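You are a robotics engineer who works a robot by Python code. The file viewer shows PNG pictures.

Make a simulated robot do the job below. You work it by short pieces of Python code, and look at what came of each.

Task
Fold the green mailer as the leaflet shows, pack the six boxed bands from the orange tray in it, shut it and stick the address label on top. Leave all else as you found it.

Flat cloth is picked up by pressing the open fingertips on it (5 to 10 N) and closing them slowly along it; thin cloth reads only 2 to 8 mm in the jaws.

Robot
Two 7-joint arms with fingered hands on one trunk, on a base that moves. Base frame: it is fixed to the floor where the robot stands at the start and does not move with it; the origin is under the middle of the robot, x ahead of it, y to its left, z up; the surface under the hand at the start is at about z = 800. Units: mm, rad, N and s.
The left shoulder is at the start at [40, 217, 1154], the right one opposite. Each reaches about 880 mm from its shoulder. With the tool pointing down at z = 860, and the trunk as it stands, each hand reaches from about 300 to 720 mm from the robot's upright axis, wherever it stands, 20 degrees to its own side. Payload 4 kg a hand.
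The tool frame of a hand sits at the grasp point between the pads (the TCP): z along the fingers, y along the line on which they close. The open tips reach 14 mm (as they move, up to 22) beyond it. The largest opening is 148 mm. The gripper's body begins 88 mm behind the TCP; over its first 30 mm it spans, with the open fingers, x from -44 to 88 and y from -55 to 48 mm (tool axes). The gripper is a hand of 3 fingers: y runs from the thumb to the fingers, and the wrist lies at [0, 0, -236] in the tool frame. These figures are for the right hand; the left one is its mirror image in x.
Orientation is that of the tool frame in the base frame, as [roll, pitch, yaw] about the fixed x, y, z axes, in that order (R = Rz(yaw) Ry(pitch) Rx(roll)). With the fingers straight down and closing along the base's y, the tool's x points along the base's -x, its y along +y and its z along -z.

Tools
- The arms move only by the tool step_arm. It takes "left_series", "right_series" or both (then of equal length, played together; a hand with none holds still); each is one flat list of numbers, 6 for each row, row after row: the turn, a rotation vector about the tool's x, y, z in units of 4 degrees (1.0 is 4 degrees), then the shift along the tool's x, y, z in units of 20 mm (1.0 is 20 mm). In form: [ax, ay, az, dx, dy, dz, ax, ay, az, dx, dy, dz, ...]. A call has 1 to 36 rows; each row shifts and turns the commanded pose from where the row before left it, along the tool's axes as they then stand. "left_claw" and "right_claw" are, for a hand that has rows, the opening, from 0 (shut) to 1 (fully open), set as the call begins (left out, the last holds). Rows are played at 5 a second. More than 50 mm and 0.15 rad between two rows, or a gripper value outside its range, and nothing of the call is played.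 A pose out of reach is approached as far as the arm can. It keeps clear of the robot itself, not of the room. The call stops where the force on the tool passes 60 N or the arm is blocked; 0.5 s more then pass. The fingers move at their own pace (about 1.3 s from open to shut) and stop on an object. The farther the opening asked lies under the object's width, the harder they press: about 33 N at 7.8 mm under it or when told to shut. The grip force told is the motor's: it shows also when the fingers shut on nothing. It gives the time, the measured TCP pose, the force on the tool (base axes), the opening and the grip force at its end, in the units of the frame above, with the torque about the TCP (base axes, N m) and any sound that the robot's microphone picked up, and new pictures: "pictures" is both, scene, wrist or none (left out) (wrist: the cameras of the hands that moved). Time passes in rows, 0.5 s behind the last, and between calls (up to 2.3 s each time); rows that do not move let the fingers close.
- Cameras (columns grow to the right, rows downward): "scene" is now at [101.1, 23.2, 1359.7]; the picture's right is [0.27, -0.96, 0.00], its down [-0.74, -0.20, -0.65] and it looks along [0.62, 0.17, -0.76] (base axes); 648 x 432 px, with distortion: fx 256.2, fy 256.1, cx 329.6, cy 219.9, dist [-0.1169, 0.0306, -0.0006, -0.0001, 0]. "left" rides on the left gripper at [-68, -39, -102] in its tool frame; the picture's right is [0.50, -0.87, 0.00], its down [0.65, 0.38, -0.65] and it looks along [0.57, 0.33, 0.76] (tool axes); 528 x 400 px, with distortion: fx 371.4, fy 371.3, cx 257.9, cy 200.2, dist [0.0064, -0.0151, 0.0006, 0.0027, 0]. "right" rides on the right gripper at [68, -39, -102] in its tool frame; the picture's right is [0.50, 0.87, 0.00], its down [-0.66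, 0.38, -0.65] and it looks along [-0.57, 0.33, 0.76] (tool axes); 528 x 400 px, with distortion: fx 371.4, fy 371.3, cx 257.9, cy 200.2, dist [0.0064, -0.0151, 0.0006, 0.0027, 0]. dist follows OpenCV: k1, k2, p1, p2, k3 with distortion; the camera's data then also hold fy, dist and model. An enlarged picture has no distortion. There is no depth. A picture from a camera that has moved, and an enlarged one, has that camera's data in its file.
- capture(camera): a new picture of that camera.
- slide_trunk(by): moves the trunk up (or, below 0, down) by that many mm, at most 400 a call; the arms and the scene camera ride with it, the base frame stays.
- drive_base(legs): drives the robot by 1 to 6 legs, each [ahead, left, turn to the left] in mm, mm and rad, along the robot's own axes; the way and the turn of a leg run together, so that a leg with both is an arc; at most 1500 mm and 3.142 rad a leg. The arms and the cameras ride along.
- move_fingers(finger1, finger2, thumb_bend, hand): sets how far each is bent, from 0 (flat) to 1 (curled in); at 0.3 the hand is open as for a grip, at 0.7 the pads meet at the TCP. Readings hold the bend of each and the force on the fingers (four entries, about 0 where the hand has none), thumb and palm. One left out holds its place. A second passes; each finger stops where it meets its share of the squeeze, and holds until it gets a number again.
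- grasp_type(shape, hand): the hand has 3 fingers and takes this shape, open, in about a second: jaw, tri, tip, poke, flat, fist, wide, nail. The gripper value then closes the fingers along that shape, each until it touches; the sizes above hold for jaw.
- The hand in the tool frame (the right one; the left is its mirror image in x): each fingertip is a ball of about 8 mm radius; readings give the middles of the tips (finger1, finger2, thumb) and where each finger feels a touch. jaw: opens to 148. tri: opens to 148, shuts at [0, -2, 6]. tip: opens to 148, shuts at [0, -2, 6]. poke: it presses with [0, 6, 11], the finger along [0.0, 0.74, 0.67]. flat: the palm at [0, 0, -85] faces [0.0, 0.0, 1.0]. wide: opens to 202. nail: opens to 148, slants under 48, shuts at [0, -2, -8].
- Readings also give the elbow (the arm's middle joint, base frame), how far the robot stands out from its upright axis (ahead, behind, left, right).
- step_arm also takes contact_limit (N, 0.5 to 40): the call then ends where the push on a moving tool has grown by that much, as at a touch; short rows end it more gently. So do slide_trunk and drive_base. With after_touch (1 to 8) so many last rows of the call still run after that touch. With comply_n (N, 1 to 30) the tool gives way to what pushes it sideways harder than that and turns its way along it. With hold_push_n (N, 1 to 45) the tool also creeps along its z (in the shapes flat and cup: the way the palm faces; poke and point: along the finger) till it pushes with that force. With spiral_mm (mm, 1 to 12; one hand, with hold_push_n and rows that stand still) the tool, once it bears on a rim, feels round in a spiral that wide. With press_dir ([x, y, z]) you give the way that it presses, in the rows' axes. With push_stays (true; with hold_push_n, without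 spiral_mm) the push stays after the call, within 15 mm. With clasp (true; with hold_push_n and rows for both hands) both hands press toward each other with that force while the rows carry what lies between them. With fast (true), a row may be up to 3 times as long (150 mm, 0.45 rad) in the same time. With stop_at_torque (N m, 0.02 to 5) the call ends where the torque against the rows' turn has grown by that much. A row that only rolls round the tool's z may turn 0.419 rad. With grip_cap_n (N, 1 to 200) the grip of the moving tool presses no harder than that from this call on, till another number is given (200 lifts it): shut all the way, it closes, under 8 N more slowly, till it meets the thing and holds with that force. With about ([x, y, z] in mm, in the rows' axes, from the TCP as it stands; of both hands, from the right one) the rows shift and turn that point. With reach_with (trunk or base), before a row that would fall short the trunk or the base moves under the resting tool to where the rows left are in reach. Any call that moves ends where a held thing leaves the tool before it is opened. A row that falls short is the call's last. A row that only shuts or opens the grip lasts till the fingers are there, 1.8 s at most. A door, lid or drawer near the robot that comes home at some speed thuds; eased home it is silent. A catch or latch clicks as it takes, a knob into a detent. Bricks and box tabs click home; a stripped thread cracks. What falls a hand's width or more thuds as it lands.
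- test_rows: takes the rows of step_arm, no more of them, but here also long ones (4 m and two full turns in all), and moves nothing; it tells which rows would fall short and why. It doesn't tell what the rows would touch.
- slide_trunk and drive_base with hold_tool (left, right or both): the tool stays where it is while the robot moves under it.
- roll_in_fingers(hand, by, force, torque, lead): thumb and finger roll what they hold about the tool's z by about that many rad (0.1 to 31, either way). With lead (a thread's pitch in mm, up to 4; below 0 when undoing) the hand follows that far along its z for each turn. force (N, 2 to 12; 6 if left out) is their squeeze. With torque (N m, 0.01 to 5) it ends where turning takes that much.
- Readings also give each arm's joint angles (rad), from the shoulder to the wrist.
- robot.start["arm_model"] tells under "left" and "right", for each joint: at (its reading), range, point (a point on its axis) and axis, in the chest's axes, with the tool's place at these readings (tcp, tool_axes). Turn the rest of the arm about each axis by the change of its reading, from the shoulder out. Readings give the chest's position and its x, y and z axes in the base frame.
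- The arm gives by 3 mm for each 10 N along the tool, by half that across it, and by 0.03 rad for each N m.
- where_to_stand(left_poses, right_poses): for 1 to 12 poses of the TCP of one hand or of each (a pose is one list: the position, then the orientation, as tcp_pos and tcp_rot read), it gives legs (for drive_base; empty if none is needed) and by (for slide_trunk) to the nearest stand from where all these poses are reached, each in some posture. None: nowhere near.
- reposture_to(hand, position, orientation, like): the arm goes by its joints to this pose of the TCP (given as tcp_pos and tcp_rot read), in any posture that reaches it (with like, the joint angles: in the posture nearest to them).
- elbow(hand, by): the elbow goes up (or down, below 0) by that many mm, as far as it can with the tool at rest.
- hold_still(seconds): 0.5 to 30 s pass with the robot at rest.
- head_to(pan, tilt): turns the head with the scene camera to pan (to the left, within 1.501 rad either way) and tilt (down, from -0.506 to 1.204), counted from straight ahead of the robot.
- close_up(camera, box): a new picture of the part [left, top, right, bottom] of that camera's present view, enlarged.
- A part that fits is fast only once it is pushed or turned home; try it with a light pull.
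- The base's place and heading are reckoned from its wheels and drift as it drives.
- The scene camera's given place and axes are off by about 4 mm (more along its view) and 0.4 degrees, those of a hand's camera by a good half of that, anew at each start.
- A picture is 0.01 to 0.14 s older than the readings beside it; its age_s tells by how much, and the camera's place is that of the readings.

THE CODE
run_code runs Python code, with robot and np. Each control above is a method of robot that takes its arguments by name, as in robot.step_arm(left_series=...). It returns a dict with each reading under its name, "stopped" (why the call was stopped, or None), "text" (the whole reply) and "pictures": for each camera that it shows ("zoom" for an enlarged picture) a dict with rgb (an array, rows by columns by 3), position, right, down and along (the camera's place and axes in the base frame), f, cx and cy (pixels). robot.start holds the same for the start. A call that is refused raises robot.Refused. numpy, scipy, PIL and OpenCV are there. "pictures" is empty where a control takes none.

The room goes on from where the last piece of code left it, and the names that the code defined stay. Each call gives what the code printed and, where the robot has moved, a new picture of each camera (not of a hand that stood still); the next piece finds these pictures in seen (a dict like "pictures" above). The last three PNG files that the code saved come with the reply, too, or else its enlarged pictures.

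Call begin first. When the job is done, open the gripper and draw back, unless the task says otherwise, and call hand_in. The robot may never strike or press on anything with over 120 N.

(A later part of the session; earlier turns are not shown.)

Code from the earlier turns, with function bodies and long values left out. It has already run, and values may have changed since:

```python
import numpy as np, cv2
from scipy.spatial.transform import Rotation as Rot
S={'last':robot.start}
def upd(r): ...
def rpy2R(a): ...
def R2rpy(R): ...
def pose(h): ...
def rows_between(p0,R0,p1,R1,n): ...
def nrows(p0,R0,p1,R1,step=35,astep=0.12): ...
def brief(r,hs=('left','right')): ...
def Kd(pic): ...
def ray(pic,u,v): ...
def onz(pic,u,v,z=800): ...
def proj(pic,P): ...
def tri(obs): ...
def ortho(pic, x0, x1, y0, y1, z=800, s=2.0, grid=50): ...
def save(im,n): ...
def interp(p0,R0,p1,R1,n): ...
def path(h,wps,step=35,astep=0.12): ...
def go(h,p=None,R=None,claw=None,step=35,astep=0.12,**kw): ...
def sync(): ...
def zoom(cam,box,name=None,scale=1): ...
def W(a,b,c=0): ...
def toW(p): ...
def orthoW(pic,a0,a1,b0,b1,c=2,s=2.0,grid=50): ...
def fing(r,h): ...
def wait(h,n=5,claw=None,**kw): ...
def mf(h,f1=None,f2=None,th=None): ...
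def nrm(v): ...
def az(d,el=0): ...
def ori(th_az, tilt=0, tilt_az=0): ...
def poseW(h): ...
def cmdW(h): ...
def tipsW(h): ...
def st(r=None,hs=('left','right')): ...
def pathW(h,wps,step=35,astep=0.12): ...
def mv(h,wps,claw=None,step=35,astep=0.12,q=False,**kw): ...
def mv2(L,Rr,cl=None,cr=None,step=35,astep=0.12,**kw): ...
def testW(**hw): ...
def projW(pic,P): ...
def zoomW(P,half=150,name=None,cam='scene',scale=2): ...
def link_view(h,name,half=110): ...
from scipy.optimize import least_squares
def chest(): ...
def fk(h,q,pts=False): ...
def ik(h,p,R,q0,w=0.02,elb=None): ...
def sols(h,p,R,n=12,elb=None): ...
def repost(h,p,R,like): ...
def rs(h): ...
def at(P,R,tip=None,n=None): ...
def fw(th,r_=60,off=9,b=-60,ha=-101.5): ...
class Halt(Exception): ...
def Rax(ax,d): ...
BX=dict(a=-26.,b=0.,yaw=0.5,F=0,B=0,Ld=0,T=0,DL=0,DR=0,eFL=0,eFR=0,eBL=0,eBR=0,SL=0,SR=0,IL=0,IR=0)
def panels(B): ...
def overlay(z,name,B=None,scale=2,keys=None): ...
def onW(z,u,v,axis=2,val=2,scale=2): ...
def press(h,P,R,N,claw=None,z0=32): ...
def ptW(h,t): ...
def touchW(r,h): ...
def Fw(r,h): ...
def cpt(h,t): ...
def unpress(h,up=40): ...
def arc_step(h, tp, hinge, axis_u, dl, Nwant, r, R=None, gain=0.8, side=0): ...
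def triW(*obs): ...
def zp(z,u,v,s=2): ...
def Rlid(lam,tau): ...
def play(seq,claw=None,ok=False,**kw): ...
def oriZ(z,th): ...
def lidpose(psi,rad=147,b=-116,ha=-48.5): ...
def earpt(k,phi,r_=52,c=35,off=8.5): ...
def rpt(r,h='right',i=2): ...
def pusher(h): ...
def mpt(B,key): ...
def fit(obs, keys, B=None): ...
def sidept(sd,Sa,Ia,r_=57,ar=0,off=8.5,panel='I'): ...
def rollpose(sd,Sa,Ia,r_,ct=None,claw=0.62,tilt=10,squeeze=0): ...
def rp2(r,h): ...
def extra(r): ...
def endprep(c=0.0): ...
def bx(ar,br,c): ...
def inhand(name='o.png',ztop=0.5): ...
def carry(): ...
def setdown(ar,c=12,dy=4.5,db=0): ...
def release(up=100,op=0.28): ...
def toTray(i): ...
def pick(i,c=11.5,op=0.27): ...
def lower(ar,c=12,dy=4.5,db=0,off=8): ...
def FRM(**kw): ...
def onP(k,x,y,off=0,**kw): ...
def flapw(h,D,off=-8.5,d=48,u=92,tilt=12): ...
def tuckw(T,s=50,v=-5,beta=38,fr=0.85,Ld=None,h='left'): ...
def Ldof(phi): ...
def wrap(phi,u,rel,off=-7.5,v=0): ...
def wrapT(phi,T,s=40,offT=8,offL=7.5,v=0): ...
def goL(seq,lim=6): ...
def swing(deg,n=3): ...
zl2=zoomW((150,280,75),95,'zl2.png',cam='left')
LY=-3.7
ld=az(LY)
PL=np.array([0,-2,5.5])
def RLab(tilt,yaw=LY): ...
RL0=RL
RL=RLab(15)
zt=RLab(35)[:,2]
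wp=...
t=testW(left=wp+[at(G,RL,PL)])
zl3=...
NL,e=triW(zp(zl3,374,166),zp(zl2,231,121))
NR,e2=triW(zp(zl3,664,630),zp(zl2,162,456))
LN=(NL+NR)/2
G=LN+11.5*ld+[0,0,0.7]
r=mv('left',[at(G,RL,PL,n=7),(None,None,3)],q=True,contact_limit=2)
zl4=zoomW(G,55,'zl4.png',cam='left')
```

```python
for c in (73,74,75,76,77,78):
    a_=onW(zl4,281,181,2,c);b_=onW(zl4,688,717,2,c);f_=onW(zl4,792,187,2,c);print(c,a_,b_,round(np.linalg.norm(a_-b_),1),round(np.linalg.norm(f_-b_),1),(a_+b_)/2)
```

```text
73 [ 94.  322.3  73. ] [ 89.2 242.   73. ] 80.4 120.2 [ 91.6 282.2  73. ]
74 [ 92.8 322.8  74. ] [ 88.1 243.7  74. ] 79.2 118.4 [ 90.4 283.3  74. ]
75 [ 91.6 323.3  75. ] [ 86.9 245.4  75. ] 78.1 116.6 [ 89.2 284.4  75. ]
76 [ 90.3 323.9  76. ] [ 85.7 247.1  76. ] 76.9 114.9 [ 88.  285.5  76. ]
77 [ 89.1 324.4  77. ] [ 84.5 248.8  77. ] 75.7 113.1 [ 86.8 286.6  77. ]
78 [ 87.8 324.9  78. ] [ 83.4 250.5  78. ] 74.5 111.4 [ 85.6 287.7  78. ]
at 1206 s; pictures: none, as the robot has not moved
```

```python
rs('left')
r=wait('left',6,claw=0.1,grip_cap_n=12);st(r,['left'])
r=wait('left',8,claw=0.0,grip_cap_n=12);st(r,['left']);extra(r)
```

```text
L tcp [ 92.8 286.1  76.5] z [0.96, -0.06, -0.26] F [-0.1 -0.  -0.1] w 13.5 ff [0.0, 0.1, 0.1, 0.1] tips [[97.1, 299.8, 67.6], [95.8, 272.0, 67.4], [102.6, 286.1, 89.8]] err 0.0
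L tcp [ 92.8 286.1  76.6] z [0.96, -0.06, -0.26] F [0.  0.1 0.1] w 0.5 ff [0.1, 0.0, 11.8, 0.0] tips [[98.0, 291.1, 70.7], [96.1, 279.3, 71.5], [99.7, 285.6, 83.2]] err 0.1
  > left_touch: [-, -, [-0.6, -2.7, 8.1]]
at 1211 s; pictures: scene, left
```

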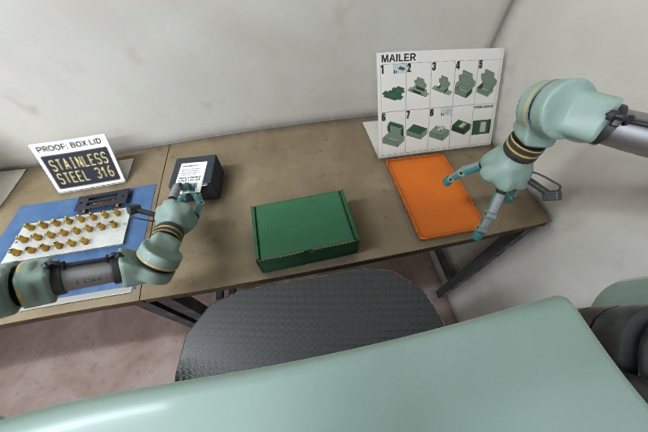

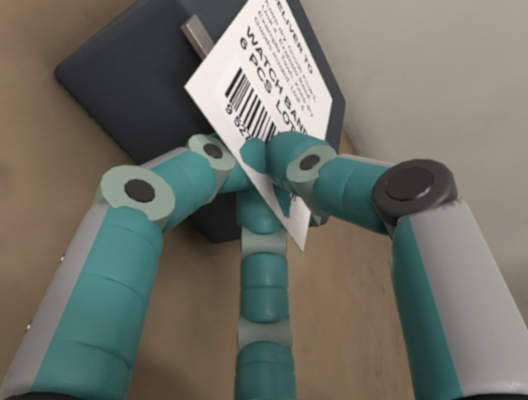

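```python
S['holding']=True
p,R=cmdW('left')
for d in (3,7,12,20):
    r=mv('left',[(p-0.5*d*ld+[0,0,d],None,3),(None,None,2)],q=True,ok=True);print(d,end=' ');rp2(r,'left');print('   ',r['left_wrist_torque']);extra(r)
    if np.linalg.norm(Fw(r,'left'))>4 or r['stopped']: break
z=zoomW((130,285,80),120,'z.png')
```

```text
3 f [ 97.7 293.6  74.4] [ 96.4 281.5  73.6] th [100.1 287.8  85.4] F [ 0.3 -0.1  0.3] w 0.5 [ 0.1  0.1 11.6] []
    [0.01, -0.04, -0.03]
7 f [ 94.9 291.6  78.8] [ 93.6 279.4  78. ] th [ 97.3 285.7  89.8] F [-0.1 -0.   0.5] w 0.5 [ 0.   0.1 11.1] []
    [0.01, 0.01, -0.03]
12 f [ 91.9 293.   83.5] [ 90.7 280.9  82.7] th [ 94.4 287.1  94.5] F [ 0.2 -0.4 -0.2] w 0.5 [ 0.1  0.1 11. ] []
    [0.03, 0.02, 0.0]
20 f [ 86.9 293.1  91. ] [ 86.1 282.4  90.7] th [ 89.3 287.8 101.8] F [-0.5  0.2  0.1] w 0.5 [ 0.   0.  10.8] []
    [0.03, 0.01, 0.0]
at 1215 s; pictures: scene, left, z.png
```

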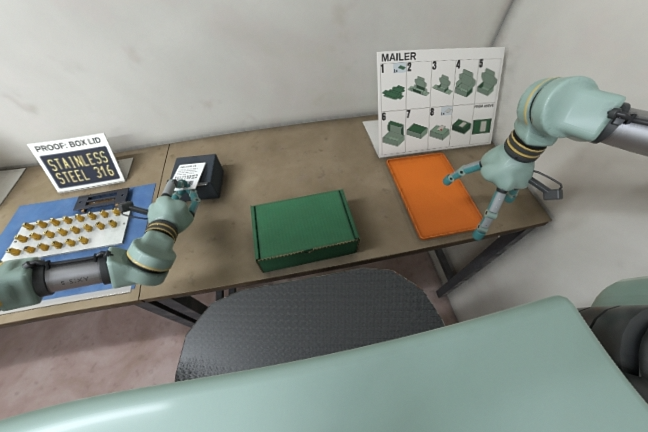

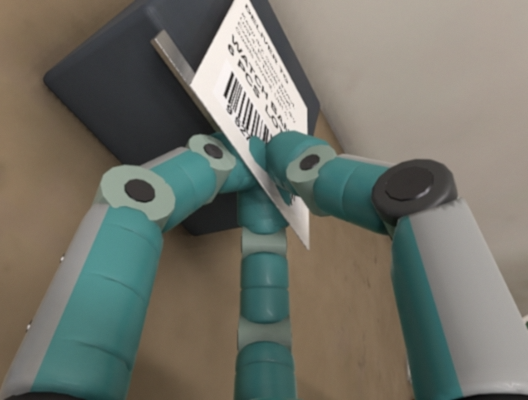

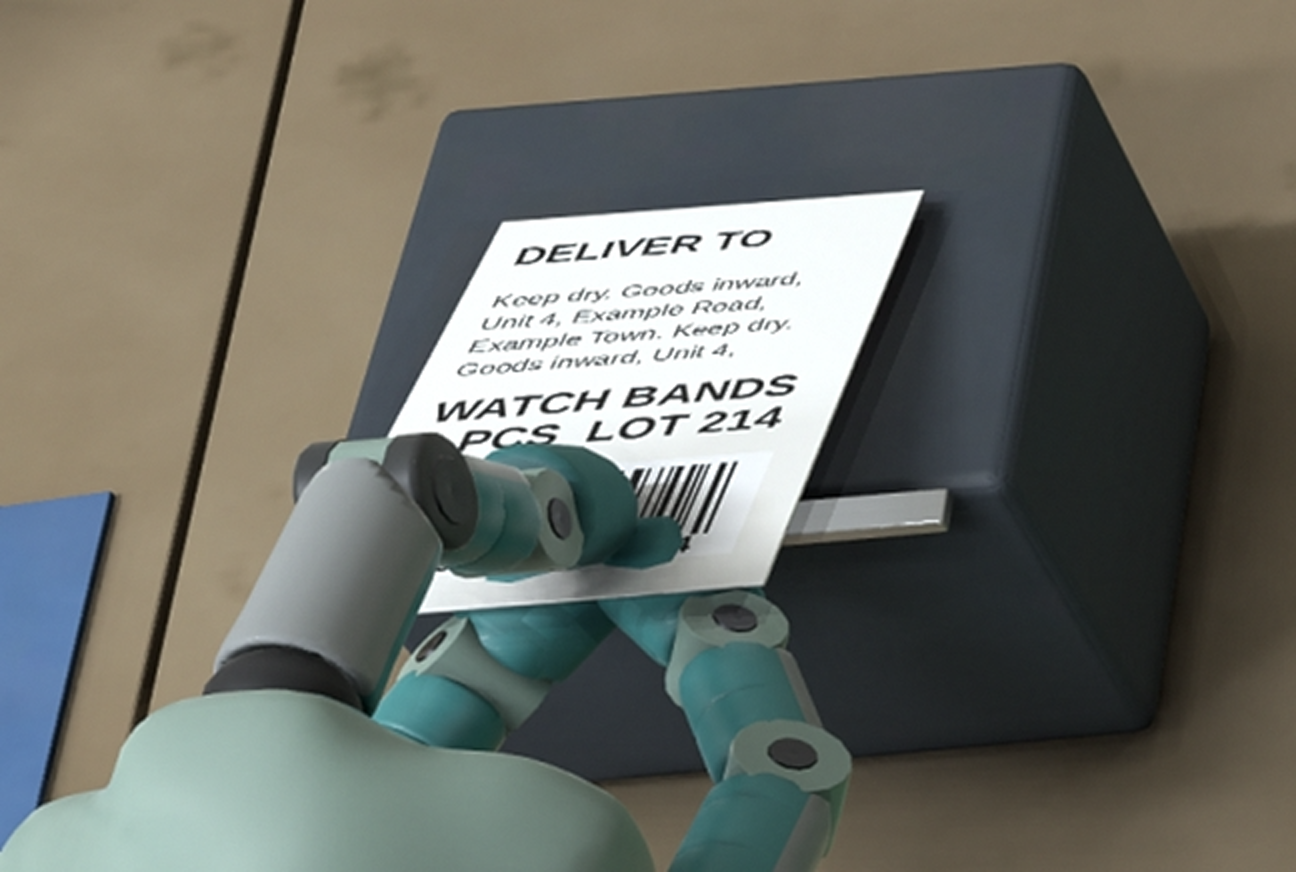

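```python
p,R=cmdW('left')
r=mv('left',[(p+[-10,0,45],None,5),(p+[-20,-40,60],None,5),(None,None,3)],q=True);rp2(r,'left')
zs2=zoomW(poseW('left')[0]+poseW('left')[1]@[0,0,45],100,'z.png')
zl5=zoom('left',[130,0,400,270],'zl5.png',2)
```

```text
f [ 68.6 253.2 151. ] [ 67.8 242.5 150.7] th [ 71.  247.9 161.8] F [ 0.  -0.2  0.5] w 0.6 [ 0.   0.  10.9] []
at 1218 s; pictures: scene, left, z.png, zl5.png
```

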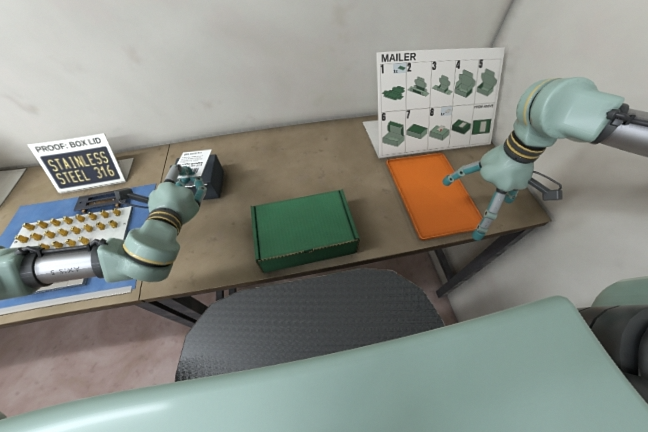

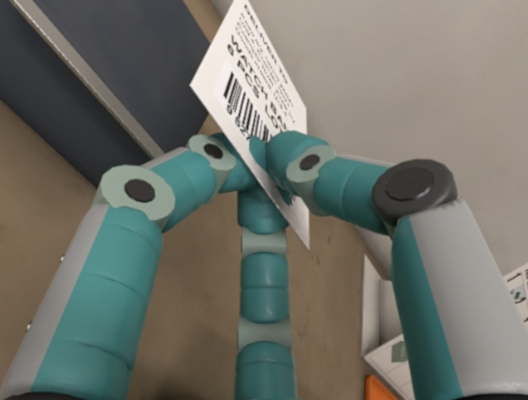

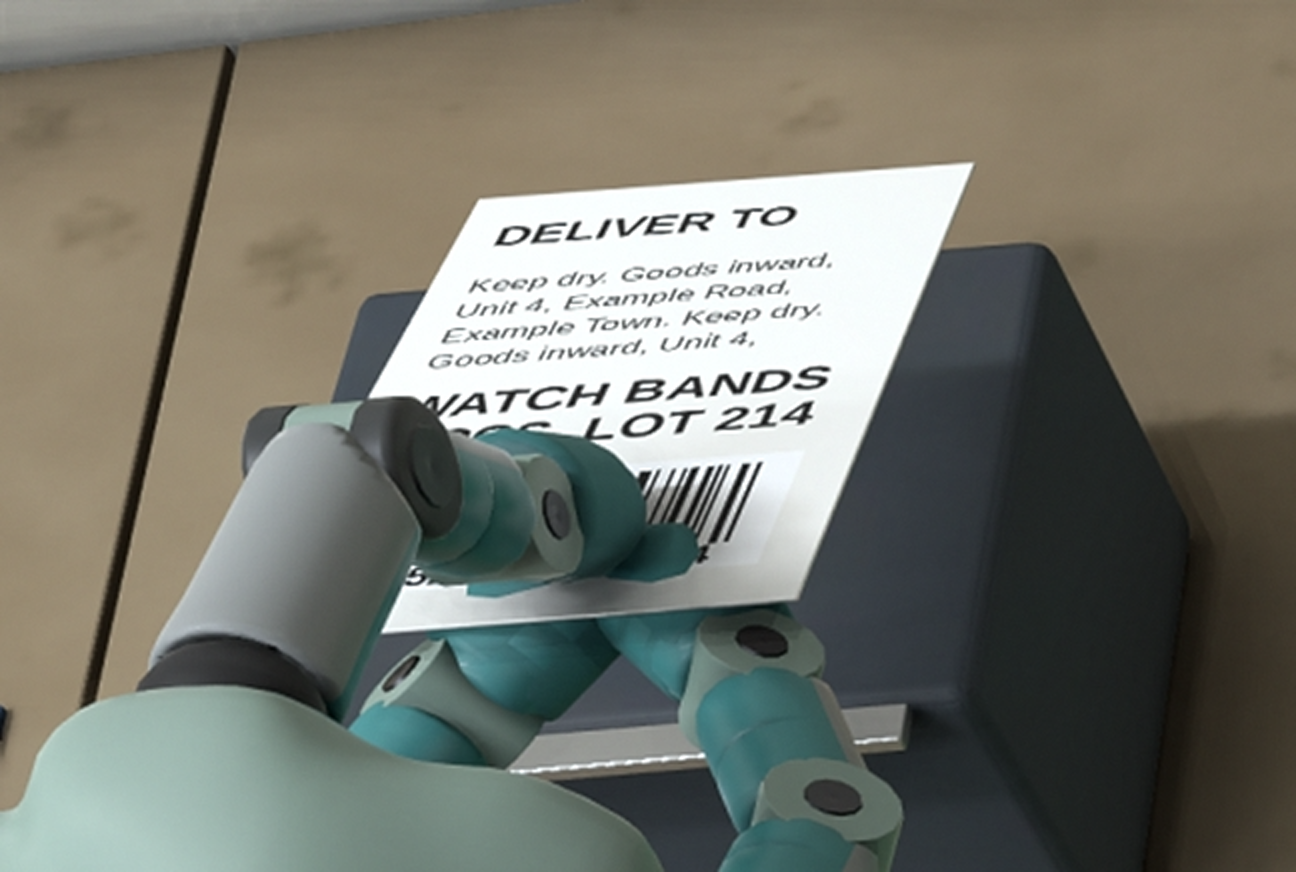

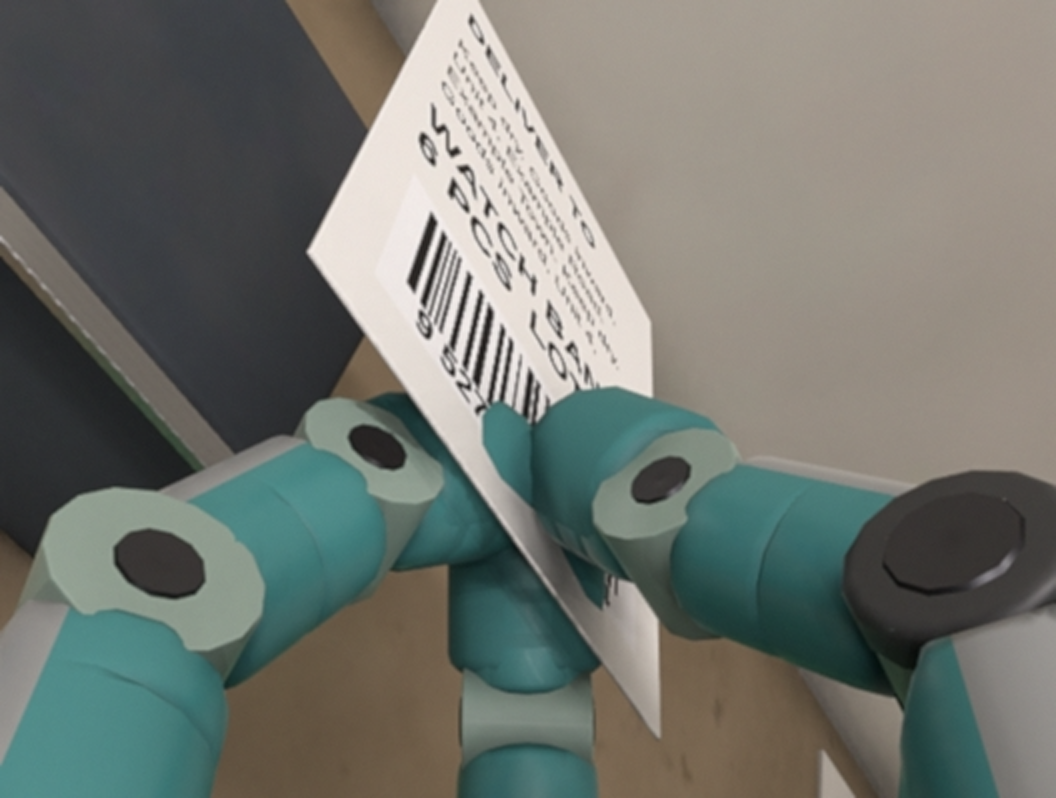

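```python
LC={'NL':(-56.25,37.5,0),'NR':(-56.25,-37.5,0),'FL':(56.25,37.5,0),'FR':(56.25,-37.5,0)}
def fitlab(obs,x0):
    def f(x):
        Rm=Rot.from_rotvec(x[3:]).as_matrix()
        return np.concatenate([w*((projW(z,x[:3]+Rm@LC[k])[0]+.5)*2-.5-[u,v]) for z,k,u,v,w in obs])
    so=least_squares(f,x0);print('res',np.round(so.fun,1).tolist());return so.x[:3],Rot.from_rotvec(so.x[3:]).as_matrix()
p,R=poseW('left')
Lp,LR=fitlab([(zl5,'NL',307,252,1),(zl5,'NR',660,738,1),(zl5,'FR',652,323,1),(zs2,'FL',479,199,.3),(zs2,'FR',974,163,.3),(zs2,'NR',799,600,.3)],np.r_[p+R@[0,0,50],0,0.2,0])
LpT=R.T@(Lp-p);LRT=R.T@LR;print(Lp,np.round(Rot.from_matrix(LR).as_euler('xyz',degrees=True),1),'in tool',LpT,np.round(LRT,3).tolist())
for k in LC: print(k,LpT+LRT@LC[k])
def labw(cen,pitch,yaw):
    Rl=Rax([0,0,1],yaw)@Rax([0,1,0],pitch);Rt=Rl@LRT.T
    return (np.array(cen)-Rt@LpT,Rt)
w=labw(bx(0,-20,110),15,BX['yaw']);print(w[0],w[0]+w[1]@[0,0,-236])
t=testW(left=[(labw(bx(40,120,150),15,0)),labw(bx(0,-20,150),15,BX['yaw']),w,labw(bx(0,-20,90),15,BX['yaw'])])
```

```text
res [0.3, -0.4, -0.7, 1.5, 0.1, -1.7, 2.8, 1.3, -0.5, -0.2, -0.6, -1.8]
[113.2 247.  150. ] [-0.8 10.3 -5.2] in tool [-1.6 -8.  48.8] [[0.03, -1.0, -0.01], [-0.086, 0.007, -0.996], [0.996, 0.031, -0.085]]
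NL [-40.7  -2.9  -6. ]
NR [34.2 -3.4 -8.3]
FL [-37.4 -12.5 106. ]
FR [ 37.6 -13.1 103.7]
[-107.   -20.5  119.1] [-328.5  -33.1  199.4]
left hand would fall short: row 1, 2, 3, 4 (row 1: joint 4 at its end (1 is at the shoulder); short by 100.0 mm and 0.052 rad; the last pose is in reach with the trunk moved by 50.0 mm; with reach_with the robot looks for a place from which the rows are in reach)
at 1218 s; pictures: scene
```

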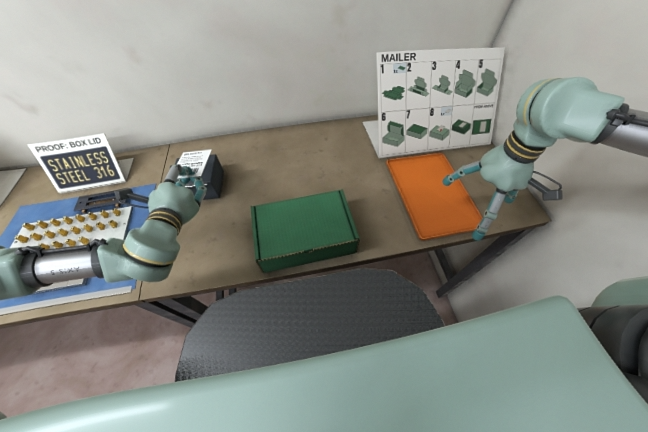

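```python
r=upd(robot.drive_base(legs=[[-140,0,0]]));extra(r);rs('left');rs('right');st()
w=labw(bx(0,-20,110),15,BX['yaw'])
t=testW(left=[(labw(bx(30,120,150),15,0)),labw(bx(0,-20,150),15,BX['yaw']),w,labw(bx(0,-20,90),15,BX['yaw']),labw(bx(-50,-20,90),15,BX['yaw'])],
        right=[((-120,-250,180),ori(-90)),((-20,-100,180),ori(-90)),((-20,-20,160),ori(-90)),((-20,-20,90),ori(-90)),(None,None)])
z=zoomW((-60,5,75),170);overlay(z,'z.png',B=dict(BX,F=90,B=90,Ld=90),keys=['Ld','F','SL','SR'])
```

```text
L tcp [-76.9 246.8 155.3] z [0.96, -0.06, -0.26] F [-0.5 -0.  -0.5] w 0.6 ff [0.0, 0.0, 10.9, 0.1] tips [[-72.3, 251.5, 151.1], [-73.1, 240.8, 150.8], [-69.9, 246.2, 161.9]] err 0.3
R tcp [-272.3 -378.9  148.1] z [-0.0, 0.0, -1.0] F [ 0.  -0.  -0.1] w 147.6 ff [0.0, 0.1, 0.1, 0.1] tips [[-343.0, -337.1, 142.4], [-200.3, -338.5, 142.9], [-272.9, -461.3, 141.8]] err 0.0
  > left_touch: [-, -, [-0.3, -2.6, 5.0]]
every row is in reach
at 1221 s; pictures: scene, right, left, z.png
```

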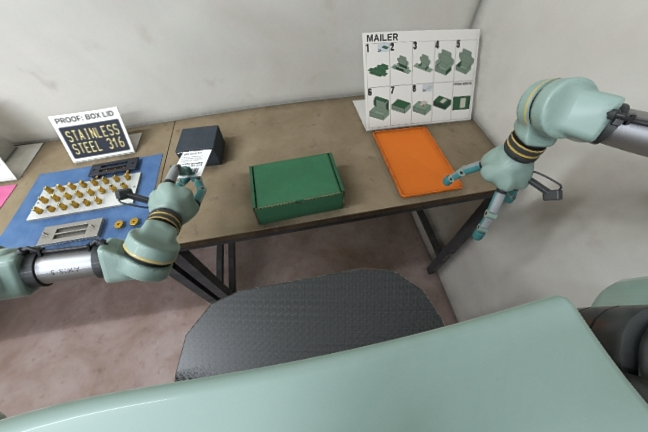

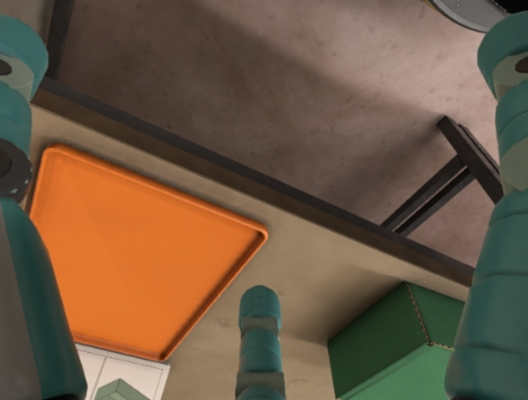

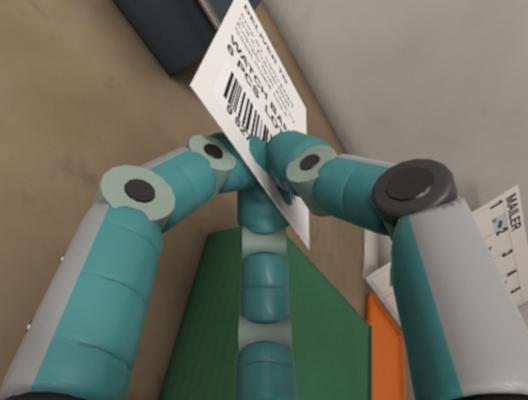

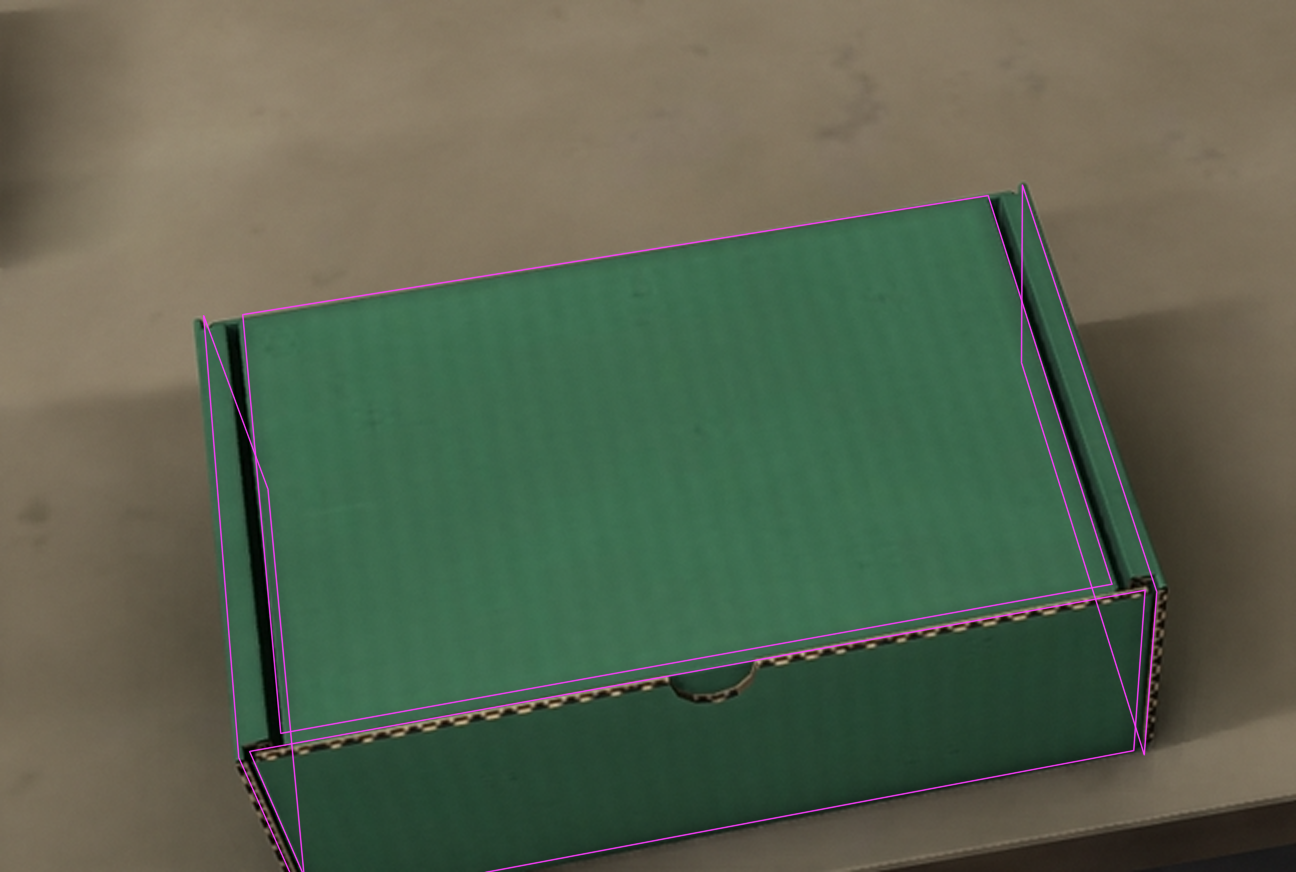

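```python
BX.update(a=-59.8,b=3.9,yaw=1.3,F=90,B=90,Ld=90)
r=upd(robot.grasp_type(shape='poke',hand='right'));r=upd(robot.hold_still(seconds=1.0));fing(r,'right')
def labf(h,pitch=14,ar=56.25,br=-20):
    # far edge centre at height h
    Rl=Rax([0,0,1],BX['yaw'])@Rax([0,1,0],pitch)
    return labw(bx(ar,br,h)-Rl@[56.25,0,0],pitch,BX['yaw'])
r=mv('left',[labw(bx(30,120,150),14,0),labf(130),labf(92)+(5,),(None,None,3)],q=True,step=30);rp2(r,'left');print(toW(r['left_elbow']))
r=mv('right',[((-150,-280,170),ori(-90)),((-30,-150,140),ori(-50)),(None,None,2)],q=True);rs('right')
zr=zoomW(bx(10,-20,85),95,'zr.png',cam='right')
z=zoomW(bx(0,-10,85),150,'z.png')
```

```text
poke [0.78, 0.78, 0.92] [[15.8, 10.0, -32.4], [-15.9, 9.8, -31.9], [0.5, 0.5, 5.6]] 0.0
f [-101.9  -15.   110.3] [-101.5  -25.7  109.9] th [-98.2 -20.1 120.8] F [-0.1 -0.   0.1] w 0.6 [ 0.   0.  10.9] []
[-285.3  244.5  163.7]
at 1231 s; pictures: scene, right, left, zr.png, z.png
```

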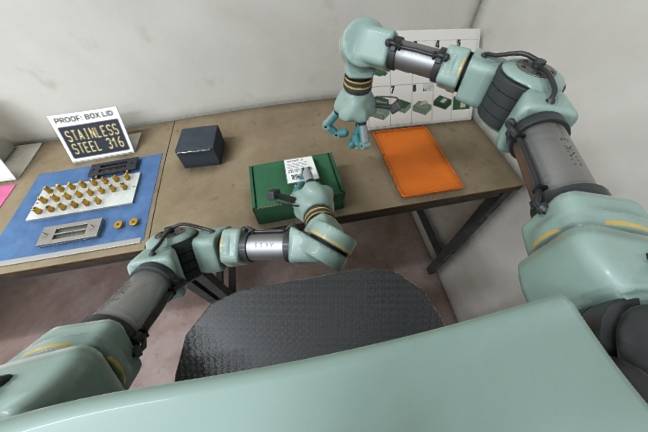

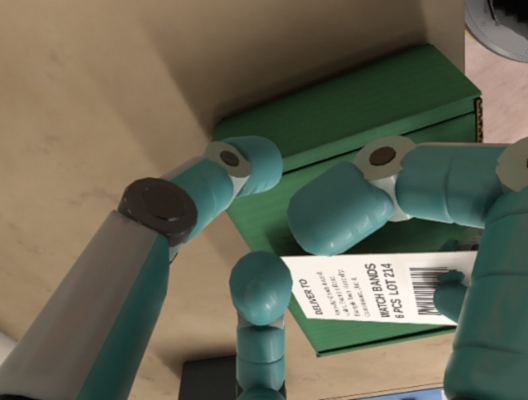

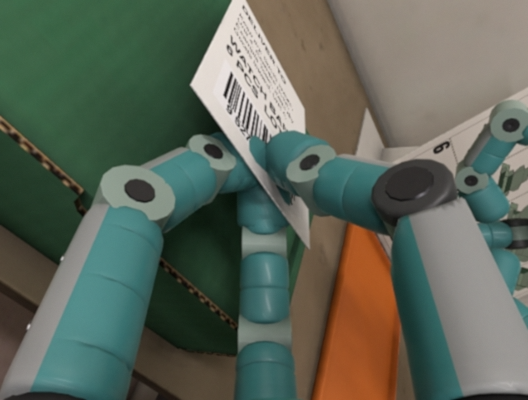

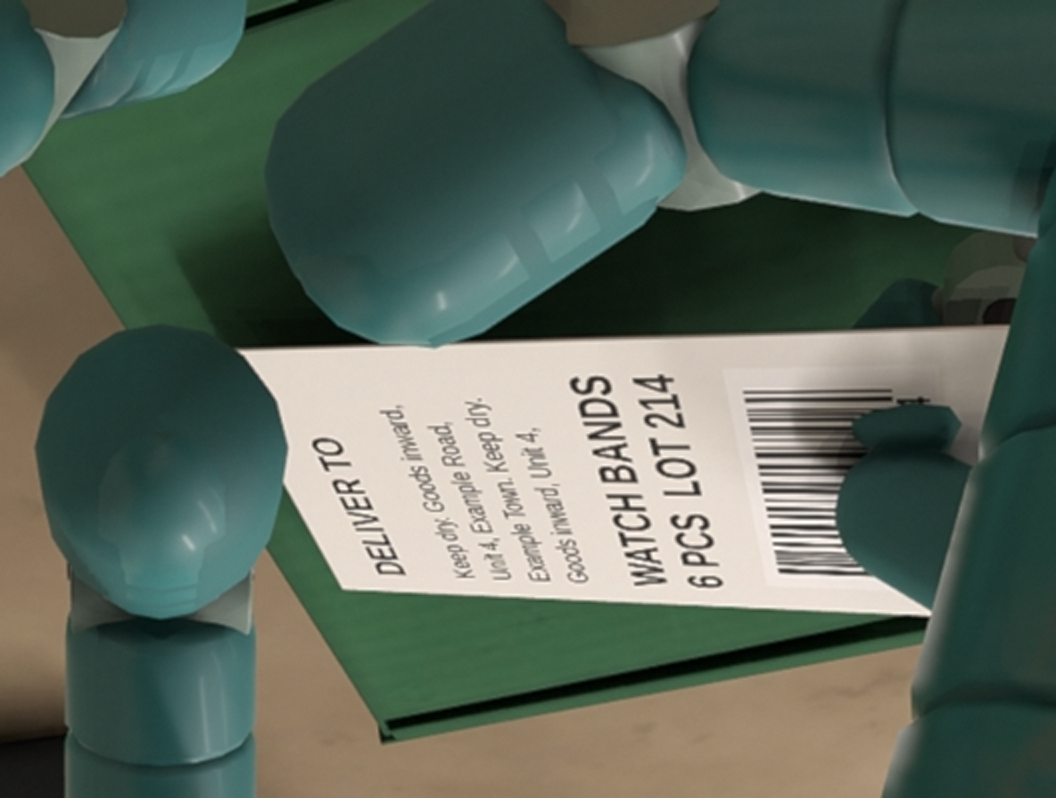

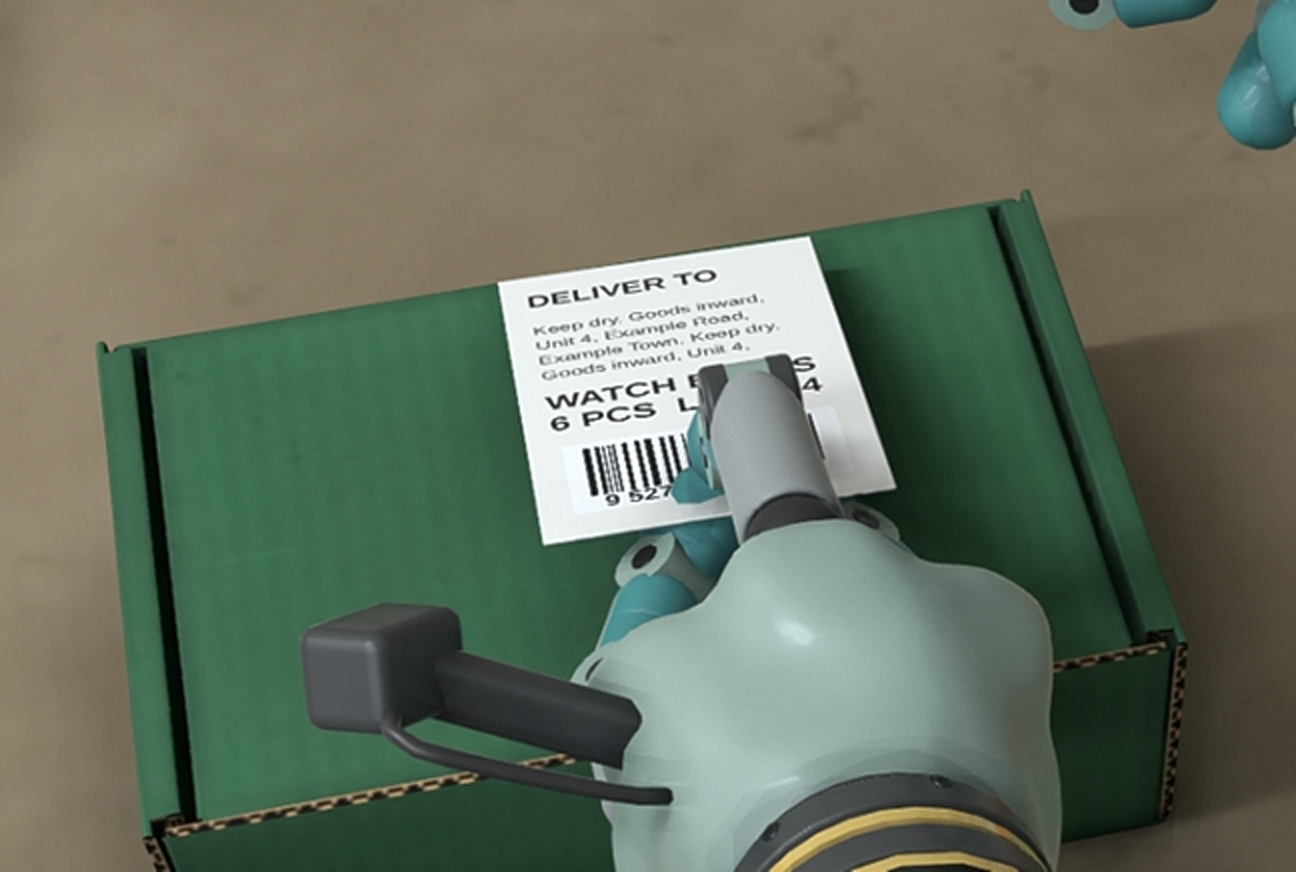

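```python
FLp,e=triW(zp(z,498,281),zp(zr,342,589));print(FLp,e)
Cp,e=triW(zp(z,101,344),zp(zr,382,742));print('wall corner',Cp,e,'model',bx(76,115.5,73.5))
print('expected FL',bx(56.25,17.5,92))
x0=np.r_[bx(2,-20,105),0,0.24,0]
Lp2,LR2=fitlab([(z,'FL',498,281,1),(z,'FR',809,236,1),(z,'NL',543,545,1),(z,'NR',896,489,1),(zr,'FL',342,589,1)],x0)
print(Lp2,np.round(Rot.from_matrix(LR2).as_euler('xyz',degrees=True),1),[Lp2+LR2@LC[k] for k in LC])
print('lid corners',[onW(z,u,v,2,75) for u,v in ((147,348),(989,207),(191,816),(1133,643))])
```

```text
[-4.6 23.9 90.3] [0.9, 0.9]
wall corner [  9.8 121.8  73.9] [1.4, 1.4] model [ 13.6 121.1  73.5]
expected FL [-4.  22.7 92. ]
res [3.5, 3.4, -0.5, 1.2, 2.8, 0.5, -3.3, -0.8, -1.8, 3.8]
[-58.5 -15.1 104.4] [ 0.2 14.6  1.2] [array([-113.7,   21.2,  118.8]), array([-112.2,  -53.8,  118.5]), array([-4.8, 23.5, 90.4]), array([ -3.3, -51.4,  90.1])]
lid corners [array([  7. , 111.2,  75. ]), array([ 14.3, -99.7,  75. ]), array([-136.3,  107.2,   75. ]), array([-130.2, -104.3,   75. ])]
at 1231 s; pictures: none, as the robot has not moved
```

```python
BX.update(a=-60.5,b=3.2,yaw=1.7)
r=mv('left',[labf(82)+(4,),labf(77)+(5,),(None,None,3)],q=True,contact_limit=2,ok=True);rp2(r,'left');extra(r);print(r.get('left_touch'))
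zr=zoomW(bx(10,-20,85),95,'zr.png',cam='right')
z=zoomW(bx(0,-10,85),150,'z.png')
```

```text
f [-102.4  -15.2   96.2] [-101.9  -25.9   95.8] th [-98.7 -20.3 106.7] F [ 0.  -0.2  0.1] w 0.6 [ 0.   0.  10.9] []
[None, None, [0.5, -2.6, 6.1]]
at 1233 s; pictures: scene, left, zr.png, z.png
```

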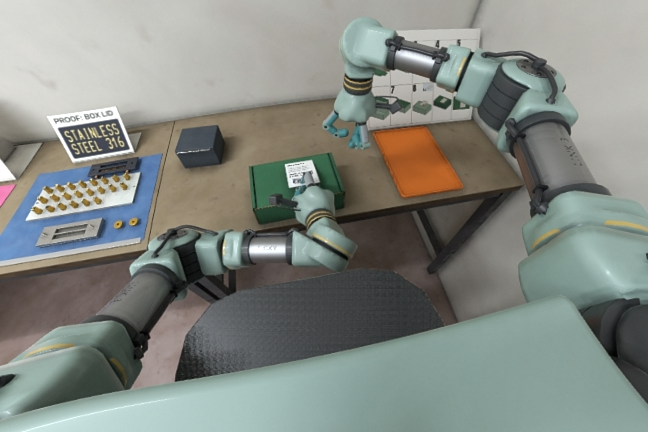

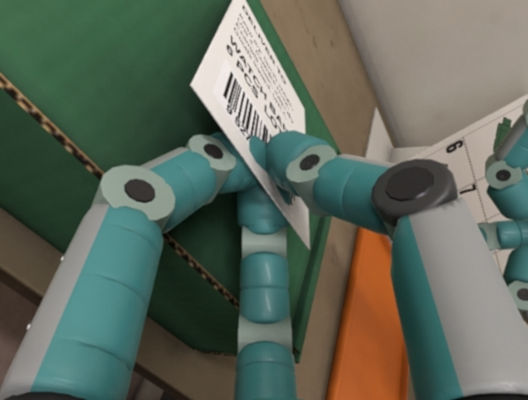

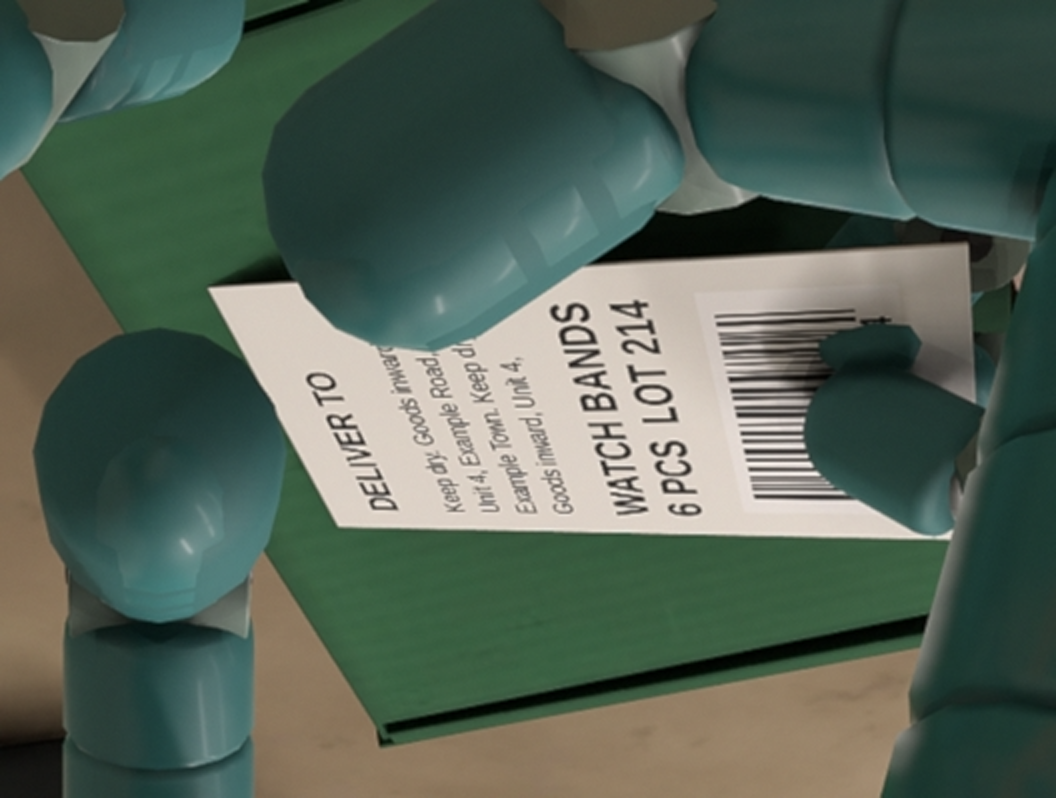

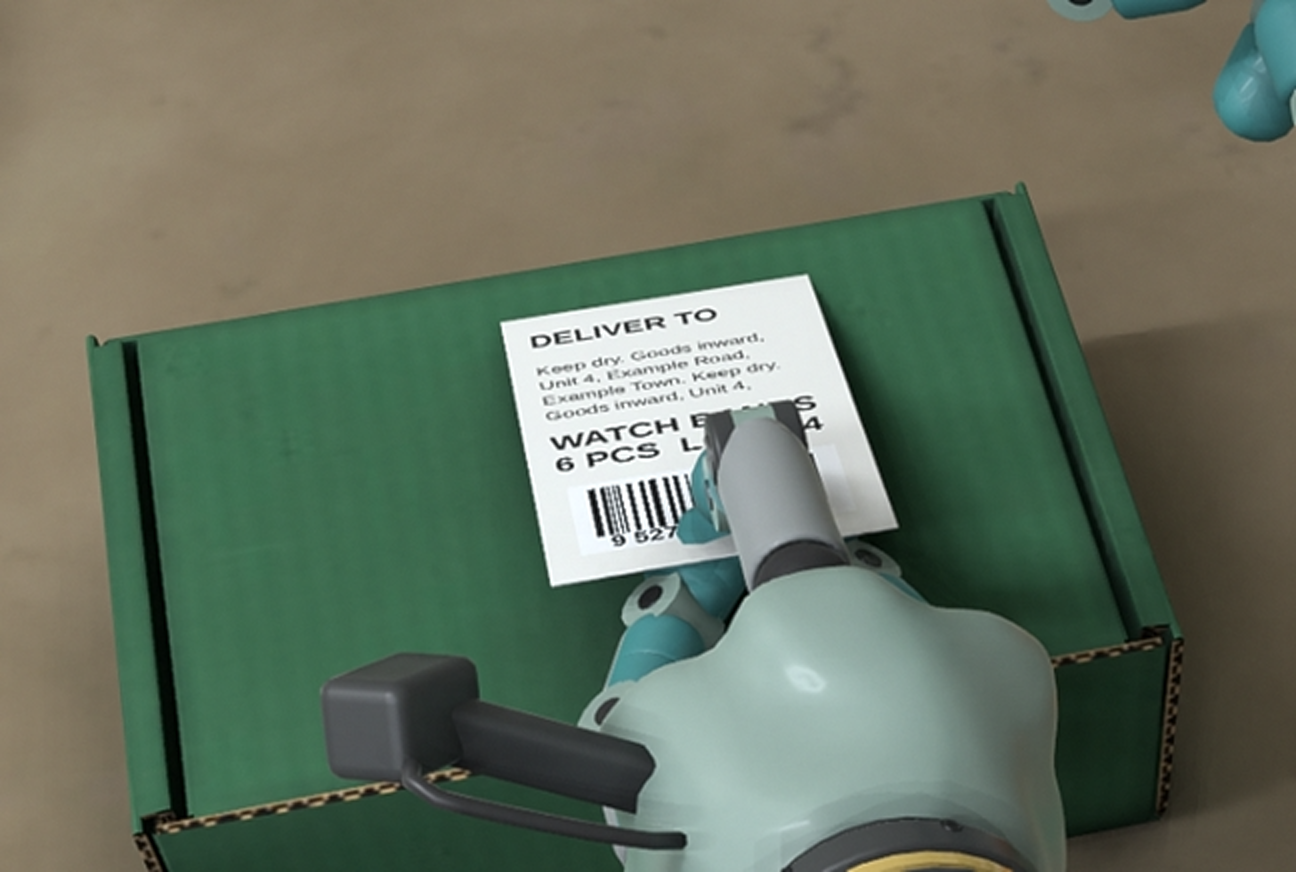

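```python
p,R=cmdW('left');r=mv('left',[(p+[0,0,-3],None,4),(None,None,2)],q=True,contact_limit=1.5,ok=True);rp2(r,'left');extra(r)
Rp=ori(-50)
Pp=bx(46,-20,0)
r=mv('right',[at((Pp[0],Pp[1],125),Rp),at((Pp[0],Pp[1],98),Rp,n=4),(None,None,2)],q=True);rs('right');rpt(r,'right',2)
r=mv('right',[at((Pp[0],Pp[1],88),Rp,n=4),at((Pp[0],Pp[1],78),Rp,n=10),(None,None,1)],q=True,contact_limit=2);rpt(r,'right',2);extra(r);rp2(r,'left')
z=zoomW(bx(0,-10,85),150,'z.png')
```

```text
f [-102.6  -14.8   93.2] [-102.2  -25.5   92.7] th [-98.9 -19.9 103.6] F [0.1 0.1 0.1] w 0.6 [ 0.1  0.  11.1] []
[-14.1 -13.9  98.4] F [0.1 0.1 0.1] [0.0, 0.0, 0.0, 0.0, 0.1, 0.0] None
R tcp [-13.8 -17.   93.7] z [-0.0, -0.0, -1.0] F [0.3 0.3 0.9] w 0.0 ff [0.0, 0.0, 0.5, 0.1] tips [[-32.3, -19.4, 126.1], [-7.8, 0.7, 125.6], [-14.0, -17.2, 87.8]] err 0.0
STOPPED stopped in row 7 (right hand): the force on the tool changed by as much as was asked; the commanded pose now lies on the row's line, as far along as the tool got
  > left_touch: [-, -, [0.2, -3.2, 6.3]]
  > right_touch: [-, -, [4.8, 1.7, 14.4]]
[-14.  -17.2  87.8] F [0.3 0.3 0.9] [0.0, 0.0, 0.0, 0.0, 0.5, 0.1] [None, None, [4.8, 1.7, 14.4]]
  >> stopped in row 7 (right hand): the force on the tool changed by as much as was asked; the commanded pose now lies on the row's line, as far along as the tool got
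f [-103.2  -15.    92.8] [-102.7  -25.7   92.4] th [-99.5 -20.1 103.3] F [-0.2 -0.1 -0.1] w 0.6 [ 0.1  0.1 11.1] []
at 1240 s; pictures: scene, right, z.png
```

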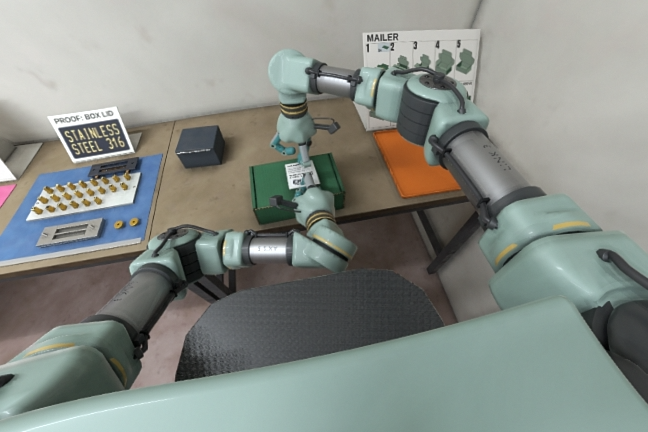

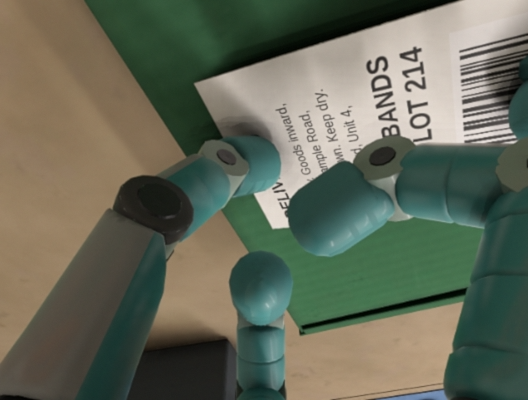

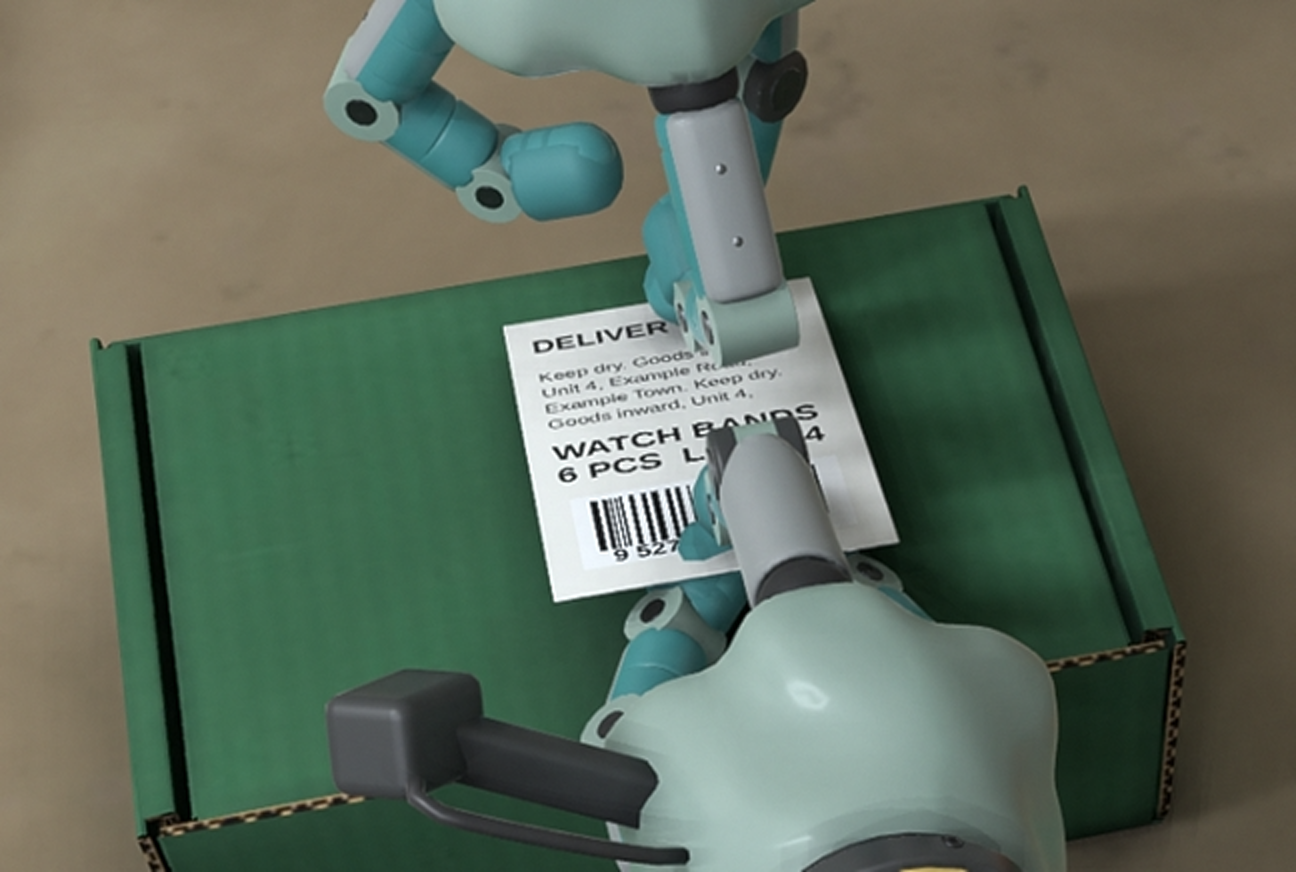

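```python
r=wait('right',8,hold_push_n=2.5,push_stays=True,press_dir=[0,0,1]);rpt(r,'right',2);extra(r)
S['holding']=False
r=wait('left',6,claw=0.1);rp2(r,'left');rpt(r,'right',2);extra(r)
p,R=cmdW('left');e=az(BX['yaw'])
r=mv('left',[(p-10*e,None,4),(p-22*e+[0,0,1],None,5),(p-45*e+[0,0,4],None,4),(None,None,3)],q=True);rp2(r,'left');rpt(r,'right',2);extra(r)
z=zoomW(bx(0,-10,85),150,'z.png')
```

```text
[-13.7 -15.9  86.4] F [ 1.  -0.4  2.1] [0.1, 0.0, 0.1, 0.1, 1.8, 0.0] [None, None, [4.4, 1.6, 13.1]]
f [-104.9   -6.9   87.5] [-103.6  -33.2   87.6] th [-96.5 -20.4 109.2] F [-0.3 -0.1 -0.4] w 15.5 [0.3 0.  0.1] []
[-14.8 -14.8  85.8] F [ 0.6 -0.4  2.9] [0.1, 0.0, 0.0, 0.1, 3.0, 0.1] [None, None, [4.4, 1.8, 14.9]]
f [-149.    -7.8   91.3] [-147.7  -34.1   91.4] th [-140.7  -21.3  113. ] F [ 0.3 -0.2  0.4] w 14.8 [0. 0. 0.] []
[-13.1 -15.1  83.8] F [-0.1  0.1 -0.1] [0.1, 0.0, 0.0, 0.0, 0.4, 0.0] [None, None, [-5.1, 1.5, 15.0]]
at 1247 s; pictures: scene, right, left, z.png
```

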